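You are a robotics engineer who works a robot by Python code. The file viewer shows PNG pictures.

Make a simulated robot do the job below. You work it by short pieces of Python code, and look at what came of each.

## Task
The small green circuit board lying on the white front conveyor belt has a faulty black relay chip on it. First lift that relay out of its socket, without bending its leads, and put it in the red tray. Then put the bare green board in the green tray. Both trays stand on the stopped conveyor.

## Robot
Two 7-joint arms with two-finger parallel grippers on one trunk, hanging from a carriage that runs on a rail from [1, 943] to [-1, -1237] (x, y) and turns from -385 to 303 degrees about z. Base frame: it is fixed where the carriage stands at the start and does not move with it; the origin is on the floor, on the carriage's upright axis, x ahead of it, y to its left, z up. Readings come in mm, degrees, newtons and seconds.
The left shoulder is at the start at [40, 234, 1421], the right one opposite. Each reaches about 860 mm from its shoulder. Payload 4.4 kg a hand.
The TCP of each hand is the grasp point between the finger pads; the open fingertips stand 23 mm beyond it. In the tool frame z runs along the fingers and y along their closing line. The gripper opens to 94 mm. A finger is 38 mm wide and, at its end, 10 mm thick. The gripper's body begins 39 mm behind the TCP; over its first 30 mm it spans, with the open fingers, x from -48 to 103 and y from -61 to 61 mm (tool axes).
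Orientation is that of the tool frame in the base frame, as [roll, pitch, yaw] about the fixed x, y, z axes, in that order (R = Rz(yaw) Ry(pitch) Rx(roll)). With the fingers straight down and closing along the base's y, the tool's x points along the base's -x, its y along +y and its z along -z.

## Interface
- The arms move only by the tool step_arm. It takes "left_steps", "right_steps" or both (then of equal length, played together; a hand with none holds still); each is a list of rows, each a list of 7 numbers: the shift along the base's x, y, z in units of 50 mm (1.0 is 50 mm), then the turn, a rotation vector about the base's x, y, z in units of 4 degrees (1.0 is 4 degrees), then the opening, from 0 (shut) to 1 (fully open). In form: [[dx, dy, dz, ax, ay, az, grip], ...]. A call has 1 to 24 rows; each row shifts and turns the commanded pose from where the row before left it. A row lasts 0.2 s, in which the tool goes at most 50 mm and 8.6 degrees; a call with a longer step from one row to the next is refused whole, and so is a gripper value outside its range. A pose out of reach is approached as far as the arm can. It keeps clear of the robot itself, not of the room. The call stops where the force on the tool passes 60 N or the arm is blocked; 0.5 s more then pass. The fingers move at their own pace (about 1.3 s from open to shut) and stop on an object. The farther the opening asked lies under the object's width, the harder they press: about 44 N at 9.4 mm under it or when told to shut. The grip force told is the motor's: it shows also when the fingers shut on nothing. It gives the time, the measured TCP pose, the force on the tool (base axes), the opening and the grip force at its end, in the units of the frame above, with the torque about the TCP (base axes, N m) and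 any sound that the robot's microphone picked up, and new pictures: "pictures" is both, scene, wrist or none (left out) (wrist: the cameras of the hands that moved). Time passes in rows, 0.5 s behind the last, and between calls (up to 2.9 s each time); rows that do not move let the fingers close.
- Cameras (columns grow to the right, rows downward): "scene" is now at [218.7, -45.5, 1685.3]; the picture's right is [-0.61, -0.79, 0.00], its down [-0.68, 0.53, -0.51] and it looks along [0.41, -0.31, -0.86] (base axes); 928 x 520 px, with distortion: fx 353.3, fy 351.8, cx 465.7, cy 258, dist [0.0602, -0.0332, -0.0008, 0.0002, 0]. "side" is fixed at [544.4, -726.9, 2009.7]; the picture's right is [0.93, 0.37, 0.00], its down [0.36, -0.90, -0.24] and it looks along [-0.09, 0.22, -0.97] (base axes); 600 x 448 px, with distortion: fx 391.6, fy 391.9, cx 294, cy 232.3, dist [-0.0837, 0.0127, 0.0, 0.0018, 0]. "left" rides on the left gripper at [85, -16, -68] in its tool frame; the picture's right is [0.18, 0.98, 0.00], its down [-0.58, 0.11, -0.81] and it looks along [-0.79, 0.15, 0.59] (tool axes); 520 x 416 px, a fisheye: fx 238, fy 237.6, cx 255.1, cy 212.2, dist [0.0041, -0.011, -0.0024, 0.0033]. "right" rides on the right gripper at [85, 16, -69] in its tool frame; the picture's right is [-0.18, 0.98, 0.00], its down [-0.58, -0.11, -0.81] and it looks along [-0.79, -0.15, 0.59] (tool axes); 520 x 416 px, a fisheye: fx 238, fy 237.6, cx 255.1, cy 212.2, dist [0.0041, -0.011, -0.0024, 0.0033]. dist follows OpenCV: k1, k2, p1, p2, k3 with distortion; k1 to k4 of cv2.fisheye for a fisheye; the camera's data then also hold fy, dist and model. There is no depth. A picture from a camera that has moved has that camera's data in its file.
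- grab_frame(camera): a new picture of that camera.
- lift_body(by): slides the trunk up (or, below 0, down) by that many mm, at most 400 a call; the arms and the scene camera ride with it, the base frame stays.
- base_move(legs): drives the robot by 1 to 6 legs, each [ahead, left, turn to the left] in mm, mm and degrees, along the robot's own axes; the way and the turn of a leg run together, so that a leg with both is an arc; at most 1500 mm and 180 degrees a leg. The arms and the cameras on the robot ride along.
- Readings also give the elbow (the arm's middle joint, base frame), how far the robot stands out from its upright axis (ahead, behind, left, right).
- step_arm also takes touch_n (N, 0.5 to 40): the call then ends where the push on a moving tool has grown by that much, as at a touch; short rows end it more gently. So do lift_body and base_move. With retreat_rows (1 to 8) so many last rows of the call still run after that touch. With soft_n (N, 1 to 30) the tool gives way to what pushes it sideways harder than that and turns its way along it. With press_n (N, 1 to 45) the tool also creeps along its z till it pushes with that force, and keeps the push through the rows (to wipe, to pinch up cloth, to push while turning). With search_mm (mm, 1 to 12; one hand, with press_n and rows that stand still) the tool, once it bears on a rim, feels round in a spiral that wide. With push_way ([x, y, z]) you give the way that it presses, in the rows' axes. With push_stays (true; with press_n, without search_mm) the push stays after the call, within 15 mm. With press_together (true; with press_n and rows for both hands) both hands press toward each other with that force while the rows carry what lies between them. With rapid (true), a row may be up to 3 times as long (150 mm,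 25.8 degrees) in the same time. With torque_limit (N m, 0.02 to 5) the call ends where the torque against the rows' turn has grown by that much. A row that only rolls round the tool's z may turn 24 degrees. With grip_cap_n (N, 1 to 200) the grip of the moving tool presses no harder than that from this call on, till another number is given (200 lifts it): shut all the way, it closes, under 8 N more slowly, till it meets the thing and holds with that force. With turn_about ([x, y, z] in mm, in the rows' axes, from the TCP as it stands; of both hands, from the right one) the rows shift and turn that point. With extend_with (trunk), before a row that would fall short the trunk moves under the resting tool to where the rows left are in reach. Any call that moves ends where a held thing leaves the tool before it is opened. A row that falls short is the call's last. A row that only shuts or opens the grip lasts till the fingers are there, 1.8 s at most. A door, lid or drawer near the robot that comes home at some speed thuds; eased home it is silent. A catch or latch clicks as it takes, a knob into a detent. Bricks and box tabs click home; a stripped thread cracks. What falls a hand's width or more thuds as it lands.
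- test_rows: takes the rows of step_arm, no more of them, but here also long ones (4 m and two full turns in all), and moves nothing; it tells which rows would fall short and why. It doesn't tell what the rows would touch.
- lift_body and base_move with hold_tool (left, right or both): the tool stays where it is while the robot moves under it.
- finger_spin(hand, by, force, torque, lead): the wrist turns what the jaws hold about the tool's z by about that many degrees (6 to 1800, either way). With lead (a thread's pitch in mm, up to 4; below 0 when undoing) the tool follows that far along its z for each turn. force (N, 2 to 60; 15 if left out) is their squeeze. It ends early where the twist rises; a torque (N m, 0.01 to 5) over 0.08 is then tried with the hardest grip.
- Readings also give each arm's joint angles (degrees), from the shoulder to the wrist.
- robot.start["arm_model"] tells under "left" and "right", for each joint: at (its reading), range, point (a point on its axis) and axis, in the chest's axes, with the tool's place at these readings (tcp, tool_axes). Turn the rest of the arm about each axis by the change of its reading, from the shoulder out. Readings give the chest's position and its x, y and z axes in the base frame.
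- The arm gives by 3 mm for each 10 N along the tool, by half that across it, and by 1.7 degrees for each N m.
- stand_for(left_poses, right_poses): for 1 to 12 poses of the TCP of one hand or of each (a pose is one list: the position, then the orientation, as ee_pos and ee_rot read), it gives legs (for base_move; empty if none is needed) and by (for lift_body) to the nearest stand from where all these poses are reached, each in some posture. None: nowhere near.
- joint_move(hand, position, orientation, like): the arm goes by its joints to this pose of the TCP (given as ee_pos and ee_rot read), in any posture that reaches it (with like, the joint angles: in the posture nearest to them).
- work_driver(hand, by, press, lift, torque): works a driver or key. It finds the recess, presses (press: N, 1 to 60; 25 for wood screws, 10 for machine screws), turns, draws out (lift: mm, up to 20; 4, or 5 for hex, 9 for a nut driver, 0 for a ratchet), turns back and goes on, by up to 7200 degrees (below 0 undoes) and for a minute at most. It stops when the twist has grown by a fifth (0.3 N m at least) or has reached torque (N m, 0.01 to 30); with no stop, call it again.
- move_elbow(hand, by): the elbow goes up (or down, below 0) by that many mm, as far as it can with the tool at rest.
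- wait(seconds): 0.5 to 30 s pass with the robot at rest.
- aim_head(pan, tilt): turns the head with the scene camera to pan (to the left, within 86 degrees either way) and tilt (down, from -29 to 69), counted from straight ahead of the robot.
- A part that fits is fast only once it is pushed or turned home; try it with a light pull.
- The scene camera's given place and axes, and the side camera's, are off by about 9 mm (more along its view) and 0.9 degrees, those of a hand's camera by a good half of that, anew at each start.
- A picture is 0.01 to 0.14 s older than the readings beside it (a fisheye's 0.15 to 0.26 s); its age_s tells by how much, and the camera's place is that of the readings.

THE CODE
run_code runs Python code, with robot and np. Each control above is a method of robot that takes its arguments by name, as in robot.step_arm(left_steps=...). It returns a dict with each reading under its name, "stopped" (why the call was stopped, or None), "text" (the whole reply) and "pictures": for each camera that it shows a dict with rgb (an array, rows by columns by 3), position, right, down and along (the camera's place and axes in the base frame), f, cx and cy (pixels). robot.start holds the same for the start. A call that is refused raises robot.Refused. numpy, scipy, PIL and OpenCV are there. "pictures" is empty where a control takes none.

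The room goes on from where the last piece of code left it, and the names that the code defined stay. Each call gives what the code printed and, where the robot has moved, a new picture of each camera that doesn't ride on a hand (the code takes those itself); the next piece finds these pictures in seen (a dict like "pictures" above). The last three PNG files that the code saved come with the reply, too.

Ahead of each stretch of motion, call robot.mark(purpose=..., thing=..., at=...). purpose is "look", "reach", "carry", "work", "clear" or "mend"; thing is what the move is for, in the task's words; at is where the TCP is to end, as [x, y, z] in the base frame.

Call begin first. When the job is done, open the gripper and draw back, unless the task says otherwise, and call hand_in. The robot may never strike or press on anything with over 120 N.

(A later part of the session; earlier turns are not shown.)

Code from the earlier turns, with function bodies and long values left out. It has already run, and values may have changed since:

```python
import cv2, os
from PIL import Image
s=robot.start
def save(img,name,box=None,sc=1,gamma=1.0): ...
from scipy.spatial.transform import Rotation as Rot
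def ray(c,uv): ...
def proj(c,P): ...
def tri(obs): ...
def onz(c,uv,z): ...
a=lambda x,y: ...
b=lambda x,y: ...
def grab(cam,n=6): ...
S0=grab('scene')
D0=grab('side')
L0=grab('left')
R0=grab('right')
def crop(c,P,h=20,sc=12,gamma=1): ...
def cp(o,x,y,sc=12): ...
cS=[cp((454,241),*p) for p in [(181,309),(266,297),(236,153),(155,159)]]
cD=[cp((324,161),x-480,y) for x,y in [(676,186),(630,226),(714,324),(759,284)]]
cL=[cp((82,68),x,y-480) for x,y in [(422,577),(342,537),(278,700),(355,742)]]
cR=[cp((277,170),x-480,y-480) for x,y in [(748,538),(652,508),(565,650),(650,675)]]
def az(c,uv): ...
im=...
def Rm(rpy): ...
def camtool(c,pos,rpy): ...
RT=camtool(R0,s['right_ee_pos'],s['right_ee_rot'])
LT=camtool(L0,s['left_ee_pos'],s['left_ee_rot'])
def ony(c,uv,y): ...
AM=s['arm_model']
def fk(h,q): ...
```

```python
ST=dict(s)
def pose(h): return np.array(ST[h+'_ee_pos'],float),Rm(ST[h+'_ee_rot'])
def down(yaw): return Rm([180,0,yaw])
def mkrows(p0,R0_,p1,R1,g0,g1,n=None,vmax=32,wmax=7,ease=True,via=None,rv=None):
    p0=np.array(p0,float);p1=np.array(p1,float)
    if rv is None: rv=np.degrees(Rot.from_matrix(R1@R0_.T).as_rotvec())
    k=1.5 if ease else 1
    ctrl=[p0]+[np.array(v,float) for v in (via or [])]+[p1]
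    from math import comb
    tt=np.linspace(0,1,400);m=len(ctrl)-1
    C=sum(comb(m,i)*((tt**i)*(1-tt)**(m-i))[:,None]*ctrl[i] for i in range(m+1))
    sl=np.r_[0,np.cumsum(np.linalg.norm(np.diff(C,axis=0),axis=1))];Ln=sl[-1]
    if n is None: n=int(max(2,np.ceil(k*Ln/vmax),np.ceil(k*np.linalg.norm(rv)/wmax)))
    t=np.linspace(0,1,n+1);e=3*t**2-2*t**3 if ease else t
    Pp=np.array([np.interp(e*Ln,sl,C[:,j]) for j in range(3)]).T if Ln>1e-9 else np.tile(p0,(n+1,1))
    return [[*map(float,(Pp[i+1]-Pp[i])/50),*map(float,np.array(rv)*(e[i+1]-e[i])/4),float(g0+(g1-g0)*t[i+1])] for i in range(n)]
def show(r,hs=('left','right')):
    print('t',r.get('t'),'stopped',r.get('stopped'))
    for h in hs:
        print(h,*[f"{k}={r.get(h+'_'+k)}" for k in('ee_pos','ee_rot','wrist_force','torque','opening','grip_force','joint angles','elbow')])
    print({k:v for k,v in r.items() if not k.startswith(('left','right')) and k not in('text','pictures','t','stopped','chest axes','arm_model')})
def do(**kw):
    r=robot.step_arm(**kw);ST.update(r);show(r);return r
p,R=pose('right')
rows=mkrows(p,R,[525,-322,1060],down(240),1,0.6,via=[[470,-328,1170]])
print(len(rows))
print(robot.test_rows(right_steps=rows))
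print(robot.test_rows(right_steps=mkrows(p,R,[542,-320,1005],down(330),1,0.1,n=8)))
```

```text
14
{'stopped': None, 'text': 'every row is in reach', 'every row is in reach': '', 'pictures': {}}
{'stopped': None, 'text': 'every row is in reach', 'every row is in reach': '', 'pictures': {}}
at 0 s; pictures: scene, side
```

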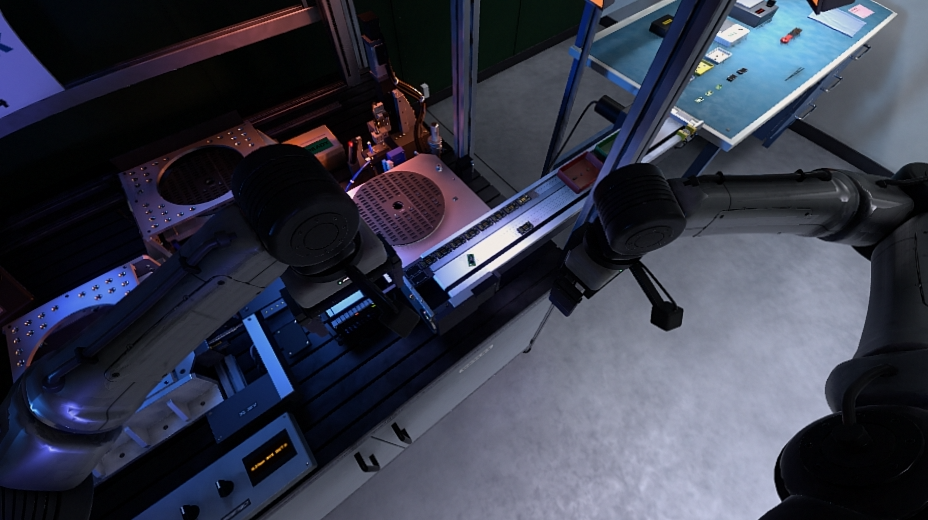

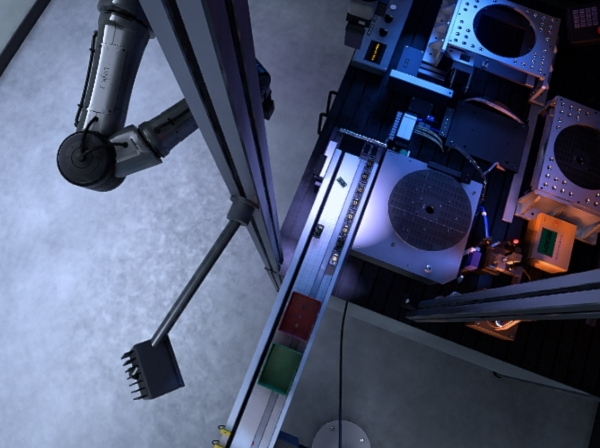

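```python
robot.mark(purpose='reach',thing='black relay chip on the green board',at=[525,-322,1060])
r=do(right_steps=rows)
print(r['text'])
def snap(h,n=6):
    c=grab(h,n);c['st']={k:v for k,v in ST.items() if k not in('pictures','arm_model')};return c
R0['st']=L0['st']={k:v for k,v in s.items() if k not in('pictures','arm_model')}
R1=snap('right')
save(R1['rgb'],'a.png',None,2.5,0.7)
```

```text
t 3.3 stopped None
left ee_pos=[445.2, -59.5, 1276.3] ee_rot=[179.9, -0.1, 180.0] wrist_force=[-0.7, 0.3, 0.4] torque=[0.02, -0.03, -0.01] opening=94.4 grip_force=0.0 joint angles=[76.5, 7.1, -71.8, 99.7, 79.0, -108.2, 88.8] elbow=[407.1, 249.4, 1347.0]
right ee_pos=[522.6, -320.7, 1060.1] ee_rot=[179.7, -0.2, -120.3] wrist_force=[-0.2, -0.4, -0.8] torque=[-0.01, 0.02, 0.02] opening=55.8 grip_force=0.0 joint angles=[42.5, 45.8, -51.5, 92.1, 59.3, -91.7, -24.9] elbow=[242.4, -485.0, 1228.4]
{'trunk travel left (down, up)': [-558.0, 212.0], 'robot x, y, heading': [1.1, 2.8, -0.1], 'stands out': [580.0, 94.0, 315.0, 570.0], 'chest position': [0.3, -0.5, 1421.5], 'head pan, tilt': [-37.8, 59.1]}
t: 3.3
left_ee_pos: [445.2, -59.5, 1276.3]
left_ee_rot: [179.9, -0.1, 180.0]
left_wrist_force: [-0.7, 0.3, 0.4]
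left_torque: [0.02, -0.03, -0.01]
left_opening: 94.4
left_grip_force: 0.0
left_joint angles: [76.5, 7.1, -71.8, 99.7, 79.0, -108.2, 88.8]
left_elbow: [407.1, 249.4, 1347.0]
right_ee_pos: [522.6, -320.7, 1060.1]
right_ee_rot: [179.7, -0.2, -120.3]
right_wrist_force: [-0.2, -0.4, -0.8]
right_torque: [-0.01, 0.02, 0.02]
right_opening: 55.8
right_grip_force: 0.0
right_joint angles: [42.5, 45.8, -51.5, 92.1, 59.3, -91.7, -24.9]
right_elbow: [242.4, -485.0, 1228.4]
right joints allow a turn about the tool's z of: [220.0, -150.0]
trunk travel left (down, up): [-558.0, 212.0]
robot x, y, heading: [1.1, 2.8, -0.1]
stands out: [580.0, 94.0, 315.0, 570.0]
chest position: [0.3, -0.5, 1421.5]
chest axes: [[1.0, 0.0, -0.0001], [0.0, 1.0, -0.0001], [0.0001, 0.0001, 1.0]]
head pan, tilt: [-37.8, 59.1]
at 3 s; pictures: scene, side, a.png
```

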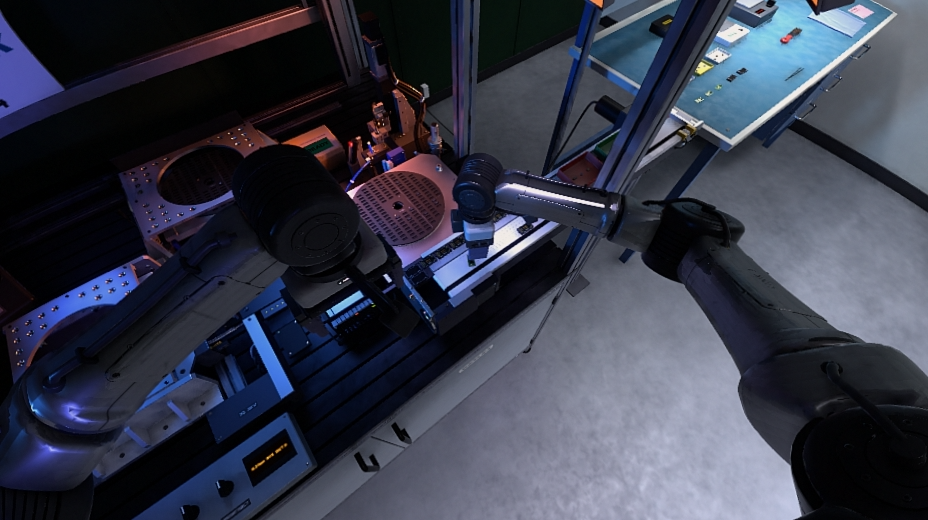

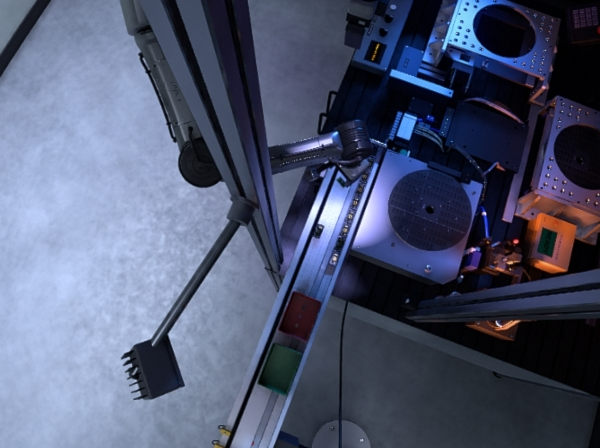

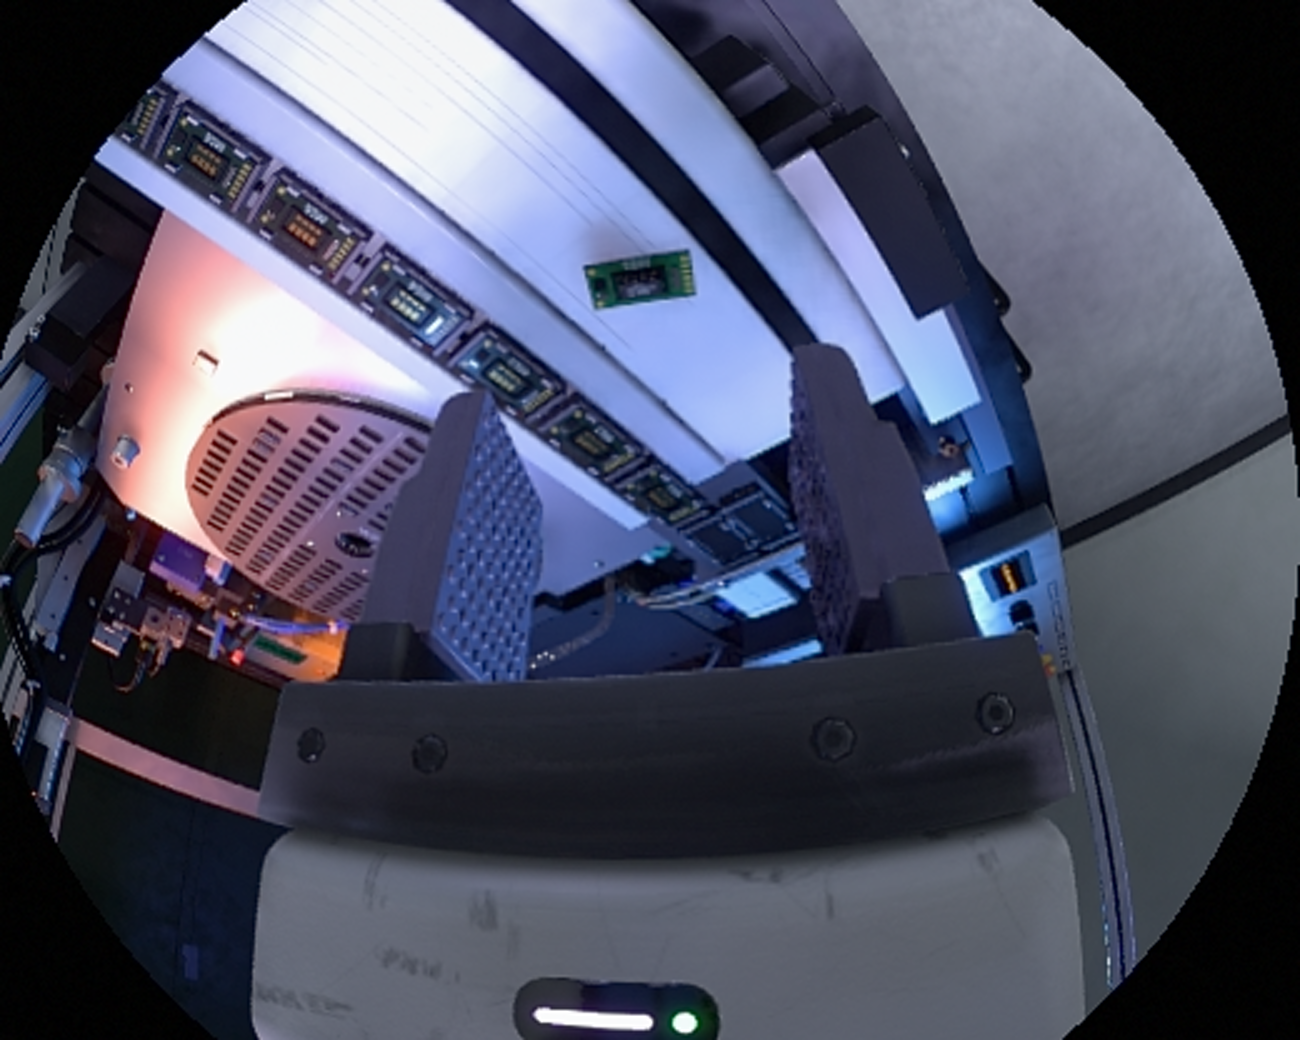

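```python
R1=snap('right',16);L1=snap('left');S1=grab('scene');D1=grab('side')
save(R1['rgb'],'a.png',(225,90,285,134),22,0.55)
save(L1['rgb'],'b.png',(0,40,220,220),6,0.55)
save(S1['rgb'],'c.png',(400,140,560,320),6,0.55)
print({k:v for k,v in R1.items() if k not in('rgb','st')})
print(camtool(R1,R1['st']['right_ee_pos'],R1['st']['right_ee_rot'])['position'])
```

```text
{'position': array([ 467.3, -387.1, 1128.2]), 'right': array([-0.8,  0.7,  0. ]), 'down': array([0.4, 0.4, 0.8]), 'along': array([ 0.5,  0.6, -0.6]), 'f': 238.0, 'cx': 255.1, 'cy': 212.2, 'fy': 237.6, 'dist': array([ 0., -0., -0.,  0.]), 'model': 'fisheye', 'age_s': 0.208}
[ 85.5  14.6 -67.7]
at 3 s; pictures: a.png, b.png, c.png
```

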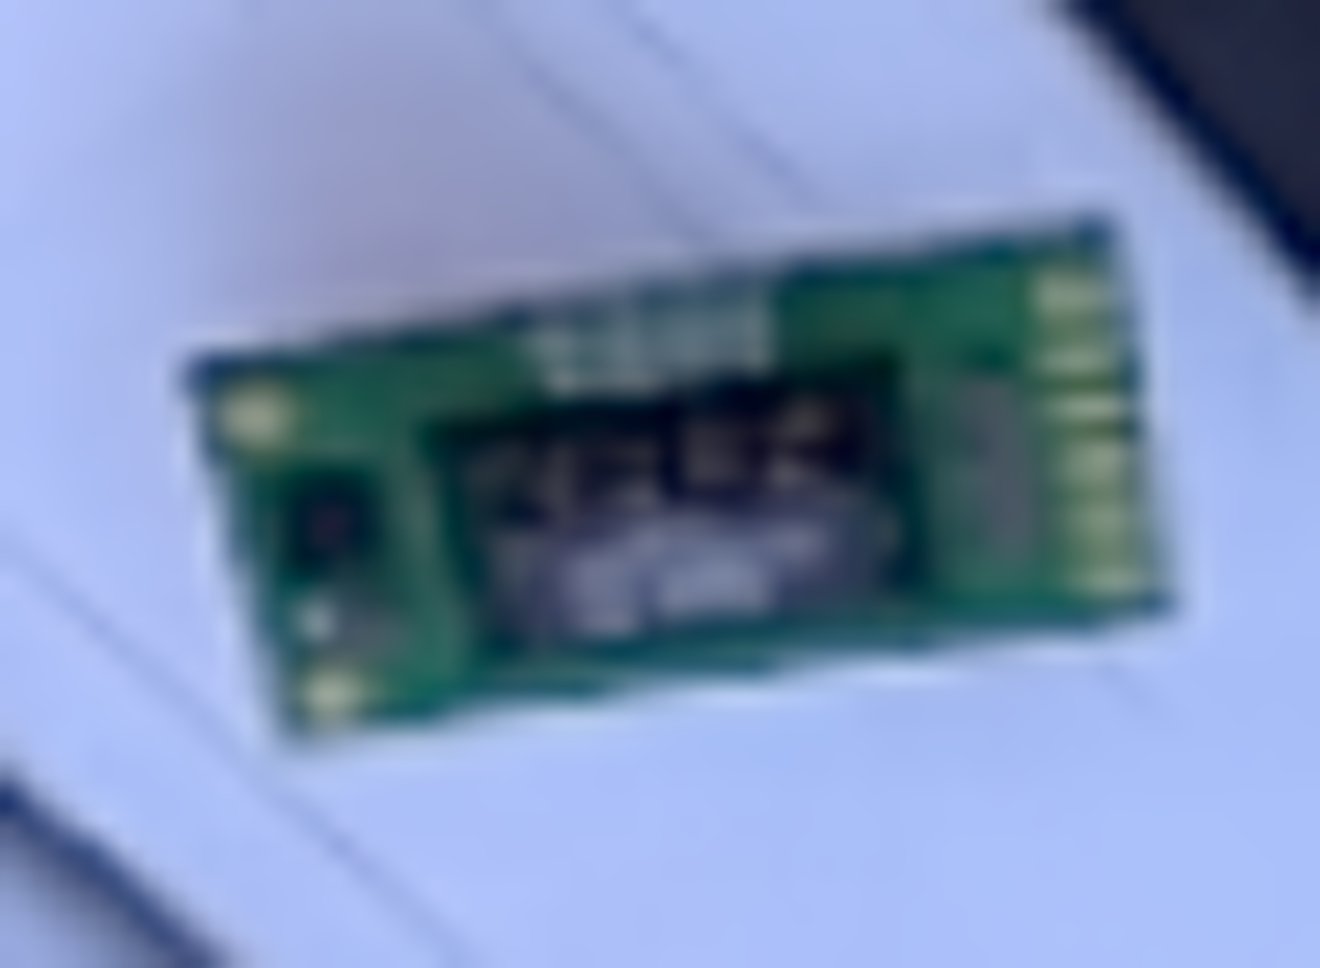

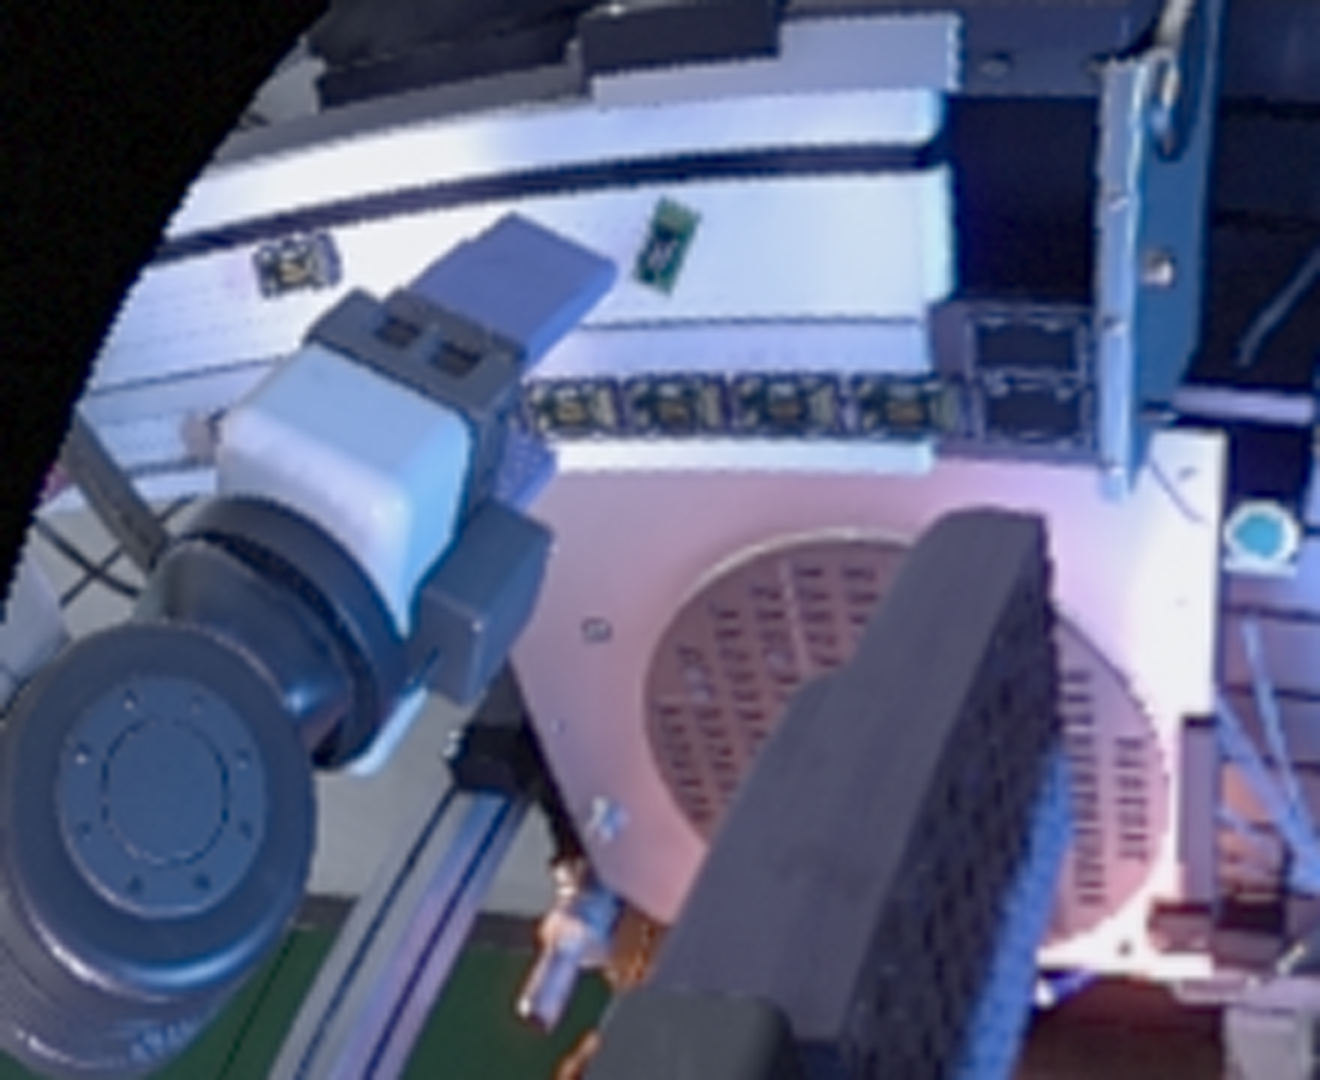

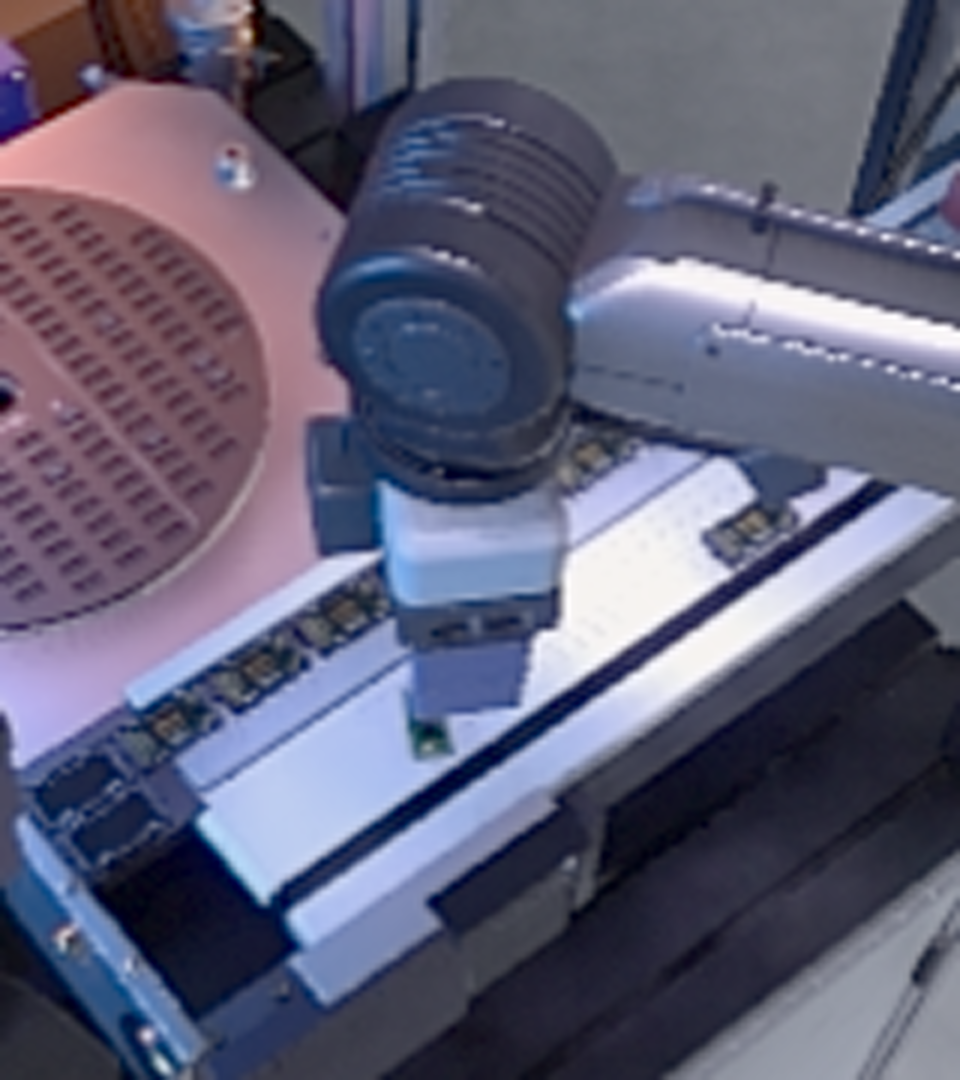

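```python
from PIL import ImageDraw
def tile(c,uv,h=12,sc=14,gamma=0.55,marks=None,label=None):
    x,y=int(round(uv[0])),int(round(uv[1]))
    A=cv2.copyMakeBorder(c['rgb'],60,60,60,60,cv2.BORDER_CONSTANT)
    a=A[y-h+60:y+h+60,x-h+60:x+h+60]
    a=(255*(a/255.0)**gamma).clip(0,255).astype(np.uint8)
    im=Image.fromarray(cv2.resize(a,None,fx=sc,fy=sc,interpolation=cv2.INTER_CUBIC));d=ImageDraw.Draw(im)
    for i in range(2*h):
        X=(i+.5)*sc
        if (x-h+i)%4==0: d.line([X,0,X,6],fill=(255,255,0));d.text((X-8,7),str(x-h+i),fill=(255,60,0))
        if (y-h+i)%4==0: d.line([0,X,6,X],fill=(255,255,0));d.text((7,X-5),str(y-h+i),fill=(255,60,0))
    for m in ([uv] if marks is None else marks):
        X=(m[0]-(x-h)+.5)*sc;Y=(m[1]-(y-h)+.5)*sc
        d.line([X-5,Y,X+5,Y],fill=(255,0,0));d.line([X,Y-5,X,Y+5],fill=(255,0,0))
    if label: d.text((2*h*sc-90,2*h*sc-14),label,fill=(0,255,0))
    return np.array(im)
def sheet(ts,name,cols=4):
    while len(ts)%cols: ts=ts+[np.zeros_like(ts[0])]
    Image.fromarray(np.vstack([np.hstack(ts[i:i+cols]) for i in range(0,len(ts),cols)])).save(name)
fR0=[cp((80,110),*p,4) for p in[(1112,103),(1078,290),(322,210),(428,385)]]
fL0=[cp((70,100),*p,4) for p in[(1168,222),(1059,395),(413,105),(432,290)]]
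fR1=[cp((0,0),*p,2.5) for p in[(793,348),(788,480),(489,390),(543,510)]]
sheet([tile(R0,u) for u in fR0]+[tile(R1,u) for u in fR1]+[tile(L0,u) for u in fL0],'a.png')
print(np.array(fR0),np.array(fR1),np.array(fL0))
```

```text
[[357.6 135.4]
 [349.1 182.1]
 [160.1 162.1]
 [186.6 205.9]] [[316.9 138.9]
 [314.9 191.7]
 [195.3 155.7]
 [216.9 203.7]] [[361.6 155.1]
 [334.4 198.4]
 [172.9 125.9]
 [177.6 172.1]]
at 3 s; pictures: a.png
```

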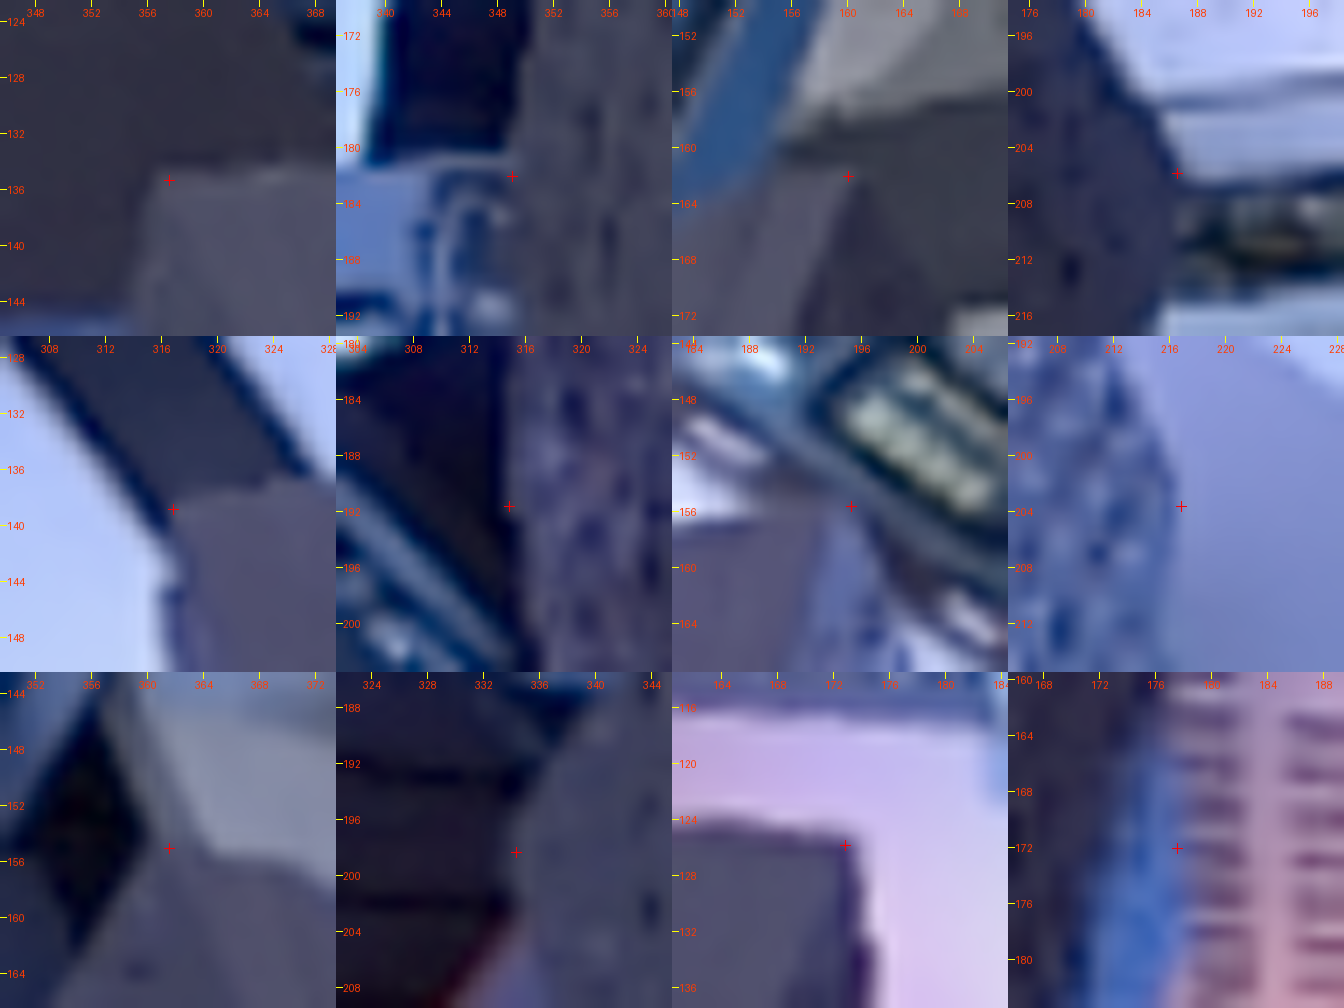

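```python
from scipy.optimize import least_squares
# nominal mounts (tool frame)
def mount(sg,p):
    a=np.array([-0.7925,-0.147*sg,0.5915]);a/=np.linalg.norm(a);r_=np.array([-0.1828*sg,0.9832,0]);r_-=a*(a@r_);r_/=np.linalg.norm(r_)
    return np.array(p,float),np.array([r_,np.cross(a,r_),a]).T
MT={'right':mount(1,[85.1,16.4,-68.6]),'left':mount(-1,[85.2,-16.3,-68.4])}
def axes(c):
    M=np.array([c['right'],c['down'],c['along']]).T;U,_,V=np.linalg.svd(M);return U@V
def toolpose(c,h):
    p,M=MT[h];R=axes(c)@M.T;return np.array(c['position'])-R@p,R
for n,c,h in(('R0',R0,'right'),('R1',R1,'right'),('L0',L0,'left'),('L1',L1,'left')):
    p,R=toolpose(c,h);print(n,p,Rot.from_matrix(R).as_euler('xyz',degrees=True))
def corr(c,x):
    M=axes(c);d=dict(c);d['position']=np.array(c['position'])+M@x[:3];M2=M@Rot.from_rotvec(np.radians(x[3:6])).as_matrix()
    d['right'],d['down'],d['along']=M2.T;return d
V={'S0':(S0,'scene'),'D0':(D0,'side'),'L0':(L0,'left'),'R0':(R0,'right'),'R1':(R1,'right')}
r1=lambda x,y:cp((0,0),x,y,2.5); l1=lambda x,y:cp((0,40),x,y,6); s1=lambda x,y:cp((400,140),x,y,6); r0=lambda x,y:cp((80,110),x,y,4)
cR1=[cp((225,90),*p,22) for p in[(1178,612),(1120,220),(181,370),(285,742)]]
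OB={f'b{i}':{'S0':cS[i],'D0':cD[i],'L0':cL[i],'R0':cR[i],'R1':cR1[i]} for i in range(4)}
OB['disk']={'S0':a(32,382),'D0':r1(1074,523),'R1':r1(352,541),'R0':r0(905,489)}
OB['bolt1']={'S0':a(261,355),'D0':b(691,498),'R1':r1(205,361),'L0':l1(596,630),'R0':r0(700,447)}
OB['bolt2']={'S0':a(196,233),'D0':r1(1070,670),'R1':r1(126,452),'L0':l1(605,820),'R0':r0(686,538)}
OB['br1']={'R1':r1(981,402),'S0':s1(328,1005),'L0':l1(962,15),'R0':r0(1092,150)}
OB['br2']={'R1':r1(930,427),'S0':s1(290,962),'L0':l1(962,88),'R0':r0(1087,192)}
OB['bb1']={'R1':r1(918,320),'S0':s1(428,900),'L0':l1(778,52),'R0':r0(969,183)}
OB['br3']={'R1':r1(778,168),'L0':l1(597,103),'R0':r0(815,212)}
OB['rail2']={'R1':r1(632,529),'L0':l1(930,470),'S0':s1(126,686)}
OB['rail1']={'R1':r1(872,403),'L0':l1(940,140),'S0':s1(287,912),'R0':r0(1047,210)}
OB['red1']={'S0':a(672,245),'D0':b(403,728)}
OB['red2']={'S0':a(752,318),'D0':b(295,686)}
OB['red3']={'S0':a(786,168),'D0':b(349,885)}
OB['gr1']={'S0':a(822,146),'D0':b(329,935)}
# tool-fixed observations: view, (view giving tool pose, hand), tool point, uv, sigma
TO=[]
def addf(v,h,op,pts,sg=(0.7,3,0.7,1.2)):
    for (X,Y),uv,g in zip([(19,1),(-19,1),(19,-1),(-19,-1)],pts,sg):
        if uv is not None: TO.append((v,(v,h),np.array([X,Y*op/2,23.]),uv,g))
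addf('R0','right',94.2,[(356.8,134.8),(349.1,184),(160.3,161.3),(186.6,205.6)])
addf('R1','right',55.8,[(316.5,138.3),(314.5,189),(195.3,155.7),(216.7,202.5)])
addf('L0','left',94.4,[(360.5,154.5),(333.8,198.4),(173.8,125.2),(178.2,174)],(0.7,1.2,0.7,3))
TO+=[('L0',('R1','right'),np.array([19,36.5,23.]),l1(512,212),1.0),('L0',('R1','right'),np.array([-19,36.5,23.]),l1(618,262),1.0),
     ('S0',('R1','right'),np.array([19,36.5,23.]),s1(519,706),1.0),('S0',('R1','right'),np.array([-19,36.5,23.]),s1(418,718),1.0)]
CN=['scene','side','left','right']
def BA(verbose=True):
    names=list(OB);P0=np.array([tri([(V[v][0],uv) for v,uv in OB[n].items()])[0] for n in names]);vn=list(V)
    def un(x):
        X={c:x[6*i:6*i+6] for i,c in enumerate(CN)};E={v:x[24+6*i:30+6*i] for i,v in enumerate(vn)}
        return X,E,{v:corr(V[v][0],X[V[v][1]]+E[v]) for v in vn},dict(zip(names,x[24+6*len(vn):].reshape(-1,3)))
    def res(x,pr=False):
        X,E,C,Pp=un(x);o=[]
        for c in CN: o+=list(X[c]/(np.array([6,6,9,.6,.6,.6])*(1 if c in('scene','side') else .6)))
        for v in vn: o+=list(E[v]/np.array([.3,.3,.3,.08,.08,.08]))
        for v in vn:
            ns=[n for n in names if v in OB[n]]
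            if not ns: continue
            e=proj(C[v],np.array([Pp[n] for n in ns]))-np.array([OB[n][v] for n in ns]);o+=list(e.ravel()/0.5)
            if pr: print(v,{n:round(float(k),1) for n,k in zip(ns,np.linalg.norm(e,axis=1))})
        for v,(tv,h),pt,uv,g in TO:
            p,R=toolpose(V[tv][0],h);cc=corr(V[v][0],X[V[v][1]]) if v==tv else C[v]
            e=proj(cc,p+R@pt)-uv;o+=list(e/g)
            if pr: print(v,tv,pt,e)
        return np.array(o)
    sol=least_squares(res,np.r_[np.zeros(24+6*len(vn)),P0.ravel()],loss='soft_l1',f_scale=2,x_scale='jac')
    if verbose: res(sol.x,True)
    X,E,C,Pp=un(sol.x);cov=np.linalg.inv(sol.jac.T@sol.jac);sd=np.sqrt(np.diag(cov))
    for i,c in enumerate(CN): print(c,np.round(X[c],2).tolist(),sd[6*i:6*i+6])
    for i,n in enumerate(names): print(n,Pp[n],sd[24+6*len(vn)+3*i:][:3])
    return X,E,C,Pp
X,E,C,PP=BA()
```

```text
R0 [ 294.1 -340.3 1204.8] [ 180.    -0.1 -180. ]
R1 [ 524.1 -322.  1059.3] [ 179.8   -0.2 -120.3]
L0 [ 444.9  -59.7 1277.1] [ 180.    -0.  -179.9]
L1 [ 444.9  -59.8 1277.1] [ 180.    -0.  -179.9]
S0 {'b0': 0.3, 'b1': 0.3, 'b2': 0.1, 'b3': 0.4, 'disk': 0.5, 'bolt1': 0.2, 'bolt2': 0.3, 'br1': 0.4, 'br2': 0.6, 'bb1': 0.3, 'rail2': 0.8, 'rail1': 0.8, 'red1': 0.2, 'red2': 0.6, 'red3': 0.3, 'gr1': 0.4}
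D0 {'b0': 0.1, 'b1': 0.5, 'b2': 0.2, 'b3': 0.2, 'disk': 0.6, 'bolt1': 0.0, 'bolt2': 0.3, 'red1': 0.2, 'red2': 0.7, 'red3': 0.3, 'gr1': 0.4}
L0 {'b0': 0.2, 'b1': 0.2, 'b2': 0.2, 'b3': 0.4, 'bolt1': 0.2, 'bolt2': 0.3, 'br1': 0.2, 'br2': 0.4, 'bb1': 0.7, 'br3': 0.4, 'rail2': 0.4, 'rail1': 1.2}
R0 {'b0': 0.1, 'b1': 0.2, 'b2': 0.2, 'b3': 0.2, 'disk': 0.2, 'bolt1': 0.5, 'bolt2': 0.5, 'br1': 0.2, 'br2': 0.5, 'bb1': 0.1, 'br3': 0.2, 'rail1': 1.2}
R1 {'b0': 0.0, 'b1': 0.1, 'b2': 0.2, 'b3': 0.3, 'disk': 0.5, 'bolt1': 0.1, 'bolt2': 0.4, 'br1': 0.3, 'br2': 0.3, 'bb1': 0.3, 'br3': 0.2, 'rail2': 0.1, 'rail1': 1.4}
R0 R0 [19.  47.1 23. ] [-0.   0.3]
R0 R0 [-19.   47.1  23. ] [-1.1  5.7]
R0 R0 [ 19.  -47.1  23. ] [0.1 0. ]
R0 R0 [-19.  -47.1  23. ] [1.7 1.2]
R1 R1 [19.  27.9 23. ] [-0.6 -0.3]
R1 R1 [-19.   27.9  23. ] [0.6 3.9]
R1 R1 [ 19.  -27.9  23. ] [-0.  -1.3]
R1 R1 [-19.  -27.9  23. ] [1.5 0.8]
L0 L0 [19.  47.2 23. ] [ 0.2 -0. ]
L0 L0 [-19.   47.2  23. ] [-1.2  0.8]
L0 L0 [ 19.  -47.2  23. ] [ 0.3 -0.4]
L0 L0 [-19.  -47.2  23. ] [-0.   6.1]
L0 R1 [19.  36.5 23. ] [-1.1 -0.4]
L0 R1 [-19.   36.5  23. ] [-0.   0.6]
S0 R1 [19.  36.5 23. ] [ 0.7 -0.5]
S0 R1 [-19.   36.5  23. ] [-0.5 -0.4]
scene [-1.17, 1.7, 14.44, -0.81, 0.93, -0.06] [4.3 4.  4.5 0.3 0.3 0.3]
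side [-1.71, 2.99, -5.66, -0.88, 0.21, 0.51] [5.1 5.8 6.5 0.3 0.3 0.2]
left [-3.81, 2.19, 1.36, 0.07, -0.58, -0.04] [0.5 0.5 0.6 0.2 0.2 0.1]
right [-3.75, -4.05, 5.56, -0.24, 0.3, -0.42] [0.4 0.4 0.5 0.2 0.1 0.2]
b0 [ 520.3 -303.2  961.2] [0.6 0.7 1.2]
b1 [ 512.4 -317.   961.1] [0.6 0.6 1.2]
b2 [ 540.  -333.   961.6] [0.7 0.6 1.3]
b3 [ 547.7 -319.6  962. ] [0.8 0.7 1.3]
disk [ 801.4 -285.8  916.7] [2.3 1.2 2.2]
bolt1 [ 730.9 -423.6  911.1] [1.9 1.1 2.1]
bolt2 [ 846.1 -452.9  916.9] [2.5 1.4 2.3]
br1 [ 456.9 -212.9  973. ] [0.6 0.7 0.9]
br2 [ 478.8 -212.8  973. ] [0.7 0.8 0.9]
bb1 [ 465.4 -265.1  977.3] [0.6 0.7 0.9]
br3 [ 476.4 -328.3  973.6] [0.5 0.6 1.1]
rail2 [ 608.4 -231.4  968.7] [1.  0.9 1.2]
rail1 [ 496.3 -225.5  961.7] [0.8 0.9 1.3]
red1 [ 591.1 -656.9  984. ] [1.9 2.3 3.7]
red2 [ 516.9 -656.2  979.7] [1.8 2.3 3.8]
red3 [ 592.4 -763.   988.3] [2.2 2.9 4.4]
gr1 [ 591.3 -796.4  989.3] [2.3 3.2 4.7]
at 3 s; pictures: none, as the robot has not moved
```

```python
def boardframe(PP):
    Q=np.array([PP[f'b{i}'] for i in range(4)]);d=Q[2]+Q[3]-Q[0]-Q[1];e=Q[0]+Q[3]-Q[1]-Q[2]
    an=np.degrees(np.arctan2(d[1],d[0]))*.8+.2*(np.degrees(np.arctan2(e[1],e[0]))-90)
    return Q.mean(0),an,Rm([0,0,an])
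B0,BAN,BR=boardframe(PP);print(B0,BAN)
tb=lambda P:(np.array(P)-B0)@BR
fb=lambda p:B0+np.array(p,float)@BR.T
k=lambda x,y:cp((225,90),x,y,22)
print('socket near edge',tb(onz(C['R1'],[k(420,428),k(900,348)],B0[2])))
for h in (3,4,5,6,7):
    print(h,tb(onz(C['R1'],[k(487,532),k(872,485),k(885,592),k(508,655)],B0[2]+h)).tolist().__repr__()[:0],tb(onz(C['R1'],[k(487,532),k(872,485),k(885,592),k(508,655)],B0[2]+h))[:,:2].ravel())
def rect(c,h=0,U=22,W=14,sc=20,gamma=.55):
    uu,vv=np.meshgrid(np.arange(-U,U,1/sc),np.arange(W,-W,-1/sc))
    uv=proj(c,fb(np.c_[uu.ravel(),vv.ravel(),np.full(uu.size,h)])).astype(np.float32)
    im=cv2.remap(c['rgb'].astype(np.float32),uv[:,0].reshape(uu.shape),uv[:,1].reshape(uu.shape),cv2.INTER_CUBIC)
    im=(255*(im.clip(0,255)/255)**gamma).astype(np.uint8)
    for t in range(-20,21,2):
        x=int((t+U)*sc);cv2.line(im,(x,0),(x,14 if t%10==0 else 6),(255,0,0),1)
        y=int((W-t)*sc);cv2.line(im,(0,y),(14 if t%10==0 else 6,y),(255,0,0),1)
    return im
sheet([rect(C[v]) for v in('R1','R0','L0','S0')],'a.png',2)
# gripper body dims from left camera view of right hand
Lc=corr(L1,X['left']);p,R=toolpose(R1,'right')
Lt=camtool(Lc,p,Rot.from_matrix(R).as_euler('xyz',degrees=True));St=camtool(corr(S1,X['scene']),p,Rot.from_matrix(R).as_euler('xyz',degrees=True));Rt=camtool(C['R1'],p,Rot.from_matrix(R).as_euler('xyz',degrees=True))
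print('body corner +x+y',tri([(Lt,l1(355,288)),(Rt,r1(1030,632))]), tri([(Lt,l1(305,340)),(Rt,r1(1075,792))]))
def onx(c,uv,x):
    d=ray(c,uv);p=c['position'];return p+d*(x-p[0])/d[0]
for q in[(552,535),(478,628),(470,705),(548,600)]: print('box',onx(Lt,l1(*q),-48))
for q in[(1030,632),(287,685),(1075,792),(258,818)]: print('body',onx(Rt,r1(*q),25))
```

```text
[ 530.1 -318.2  961.5] -30.354112912262107
socket near edge [[ 8.5 -4.   0. ]
 [-8.  -4.3  0. ]]
3  [ 6.6 -1.1 -6.4 -0.7 -6.2  3.6  6.9  3.9]
4  [ 6.5 -1.7 -6.5 -1.3 -6.3  3.   6.8  3.3]
5  [ 6.4 -2.2 -6.5 -1.8 -6.3  2.4  6.6  2.7]
6  [ 6.2 -2.8 -6.6 -2.4 -6.4  1.8  6.5  2.2]
7  [ 6.1 -3.4 -6.7 -3.  -6.4  1.2  6.4  1.6]
body corner +x+y (array([ 24.8,  45.7, -38.6]), [np.float64(0.5793607524772721), np.float64(0.5793607524772577)]) (array([ 24.5,  45.2, -58.1]), [np.float64(1.8075893062550712), np.float64(1.807589306255074)])
box [-48.   12.4 -46.7]
box [-48.   15.3 -83.1]
box [-48.  -15.6 -78.8]
box [-48.  -20.4 -35.7]
body [ 25.   46.2 -38.4]
body [ 25.  -46.4 -38.7]
body [ 25.   46.8 -57.3]
body [ 25.  -46.7 -57.5]
at 3 s; pictures: a.png
```

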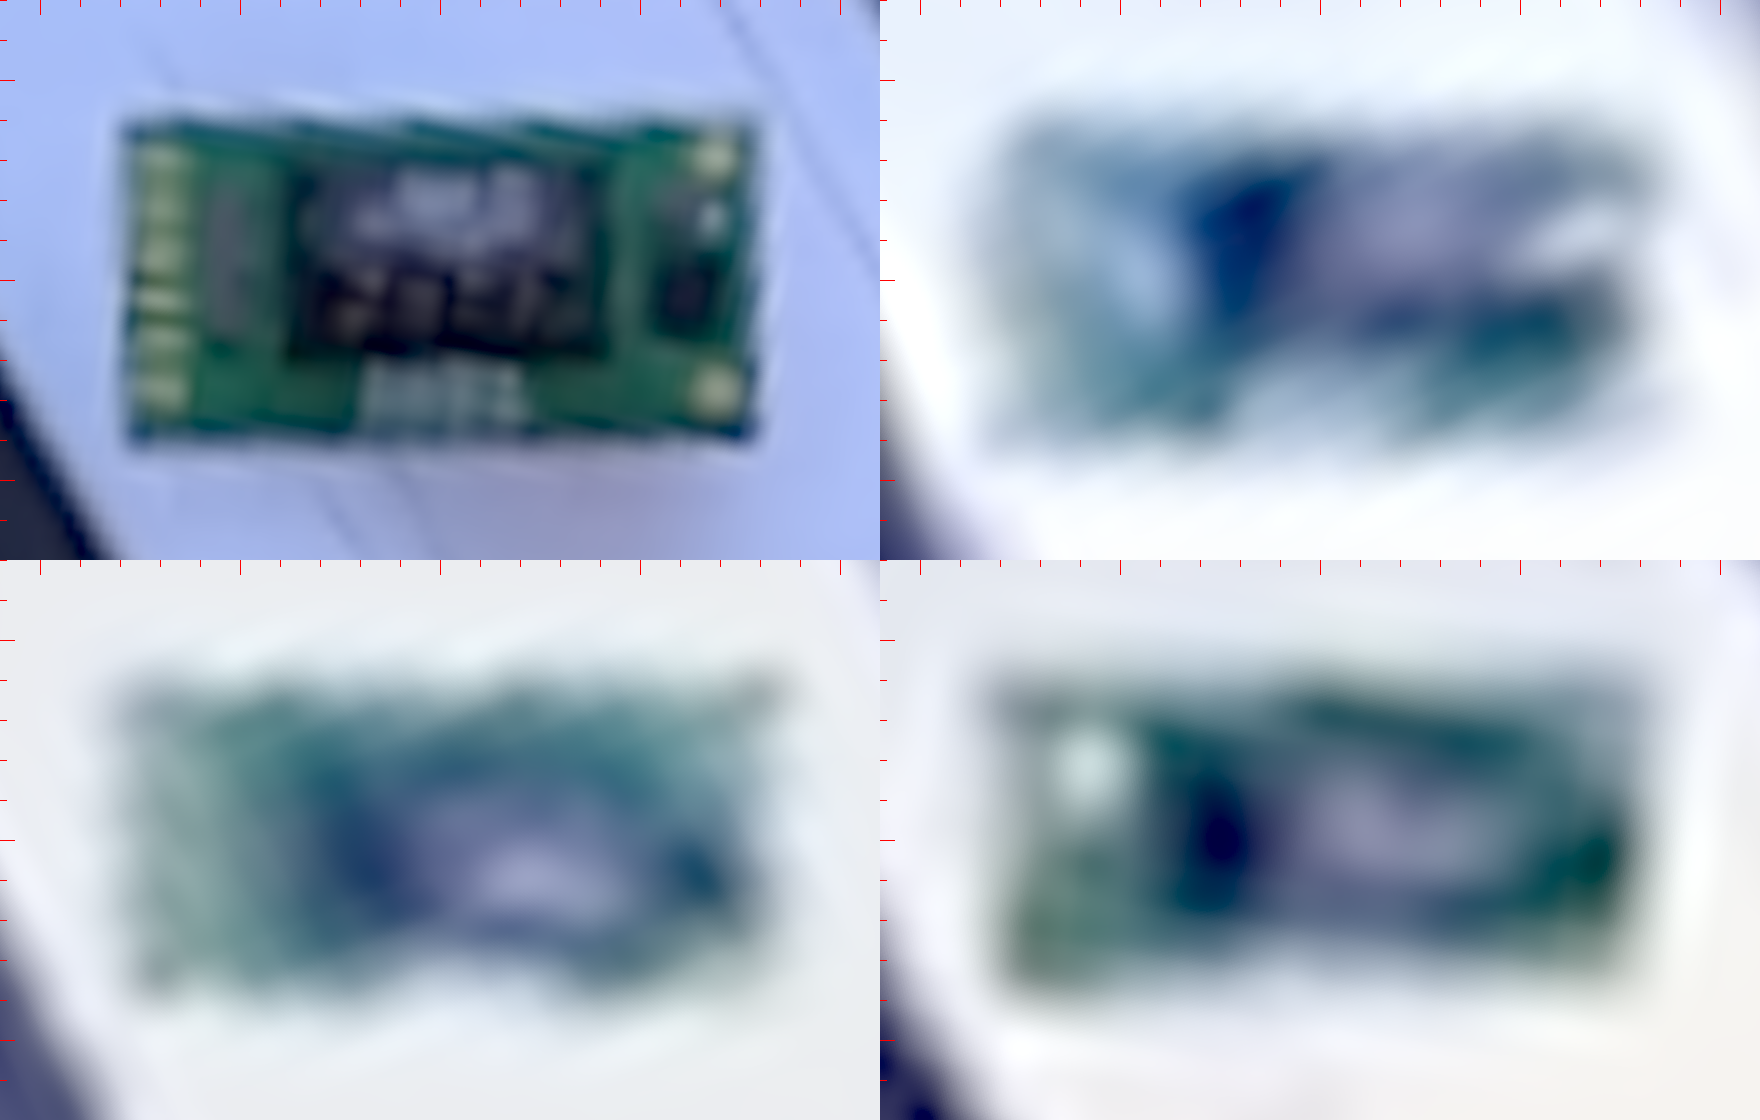

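```python
p,R=toolpose(R1,'right')
tg=fb([0,6,5.7+13+23]);print(tg)
robot.mark(purpose='reach',thing='black relay chip',at=tg.tolist())
rows=mkrows(p,R,tg,down(270+BAN),0.6,24/94,n=7)
r=do(right_steps=rows)
R2=snap('right',12);print(toolpose(R2,'right')[0],Rot.from_matrix(toolpose(R2,'right')[1]).as_euler('xyz',degrees=True))
save(R2['rgb'],'a.png',None,2.5,0.7)
save(R2['rgb'],'b.png',(210,100,310,180),14,0.55)
```

```text
[ 533.2 -313.  1003.2]
t 5.1 stopped None
left ee_pos=[445.1, -59.4, 1276.2] ee_rot=[179.9, -0.1, 180.0] wrist_force=[0.7, -0.7, -0.3] torque=[-0.01, 0.01, 0.04] opening=94.4 grip_force=0.1 joint angles=[76.5, 7.1, -71.8, 99.7, 79.0, -108.2, 88.8] elbow=[407.1, 249.4, 1347.0]
right ee_pos=[534.2, -312.7, 1003.4] ee_rot=[179.9, 0.1, -120.0] wrist_force=[0.7, 0.5, 0.3] torque=[-0.01, 0.0, 0.01] opening=23.9 grip_force=0.0 joint angles=[40.4, 41.6, -53.5, 84.4, 55.6, -85.7, -27.8] elbow=[245.9, -463.6, 1207.4]
{'trunk travel left (down, up)': [-558.0, 212.0], 'robot x, y, heading': [1.1, 2.8, -0.1], 'stands out': [588.0, 94.0, 315.0, 548.0], 'chest position': [0.2, -0.4, 1421.5], 'head pan, tilt': [-37.8, 59.1]}
[ 533.5 -313.3 1002.8] [ 180.    0. -120.]
at 5 s; pictures: scene, side, a.png, b.png
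```

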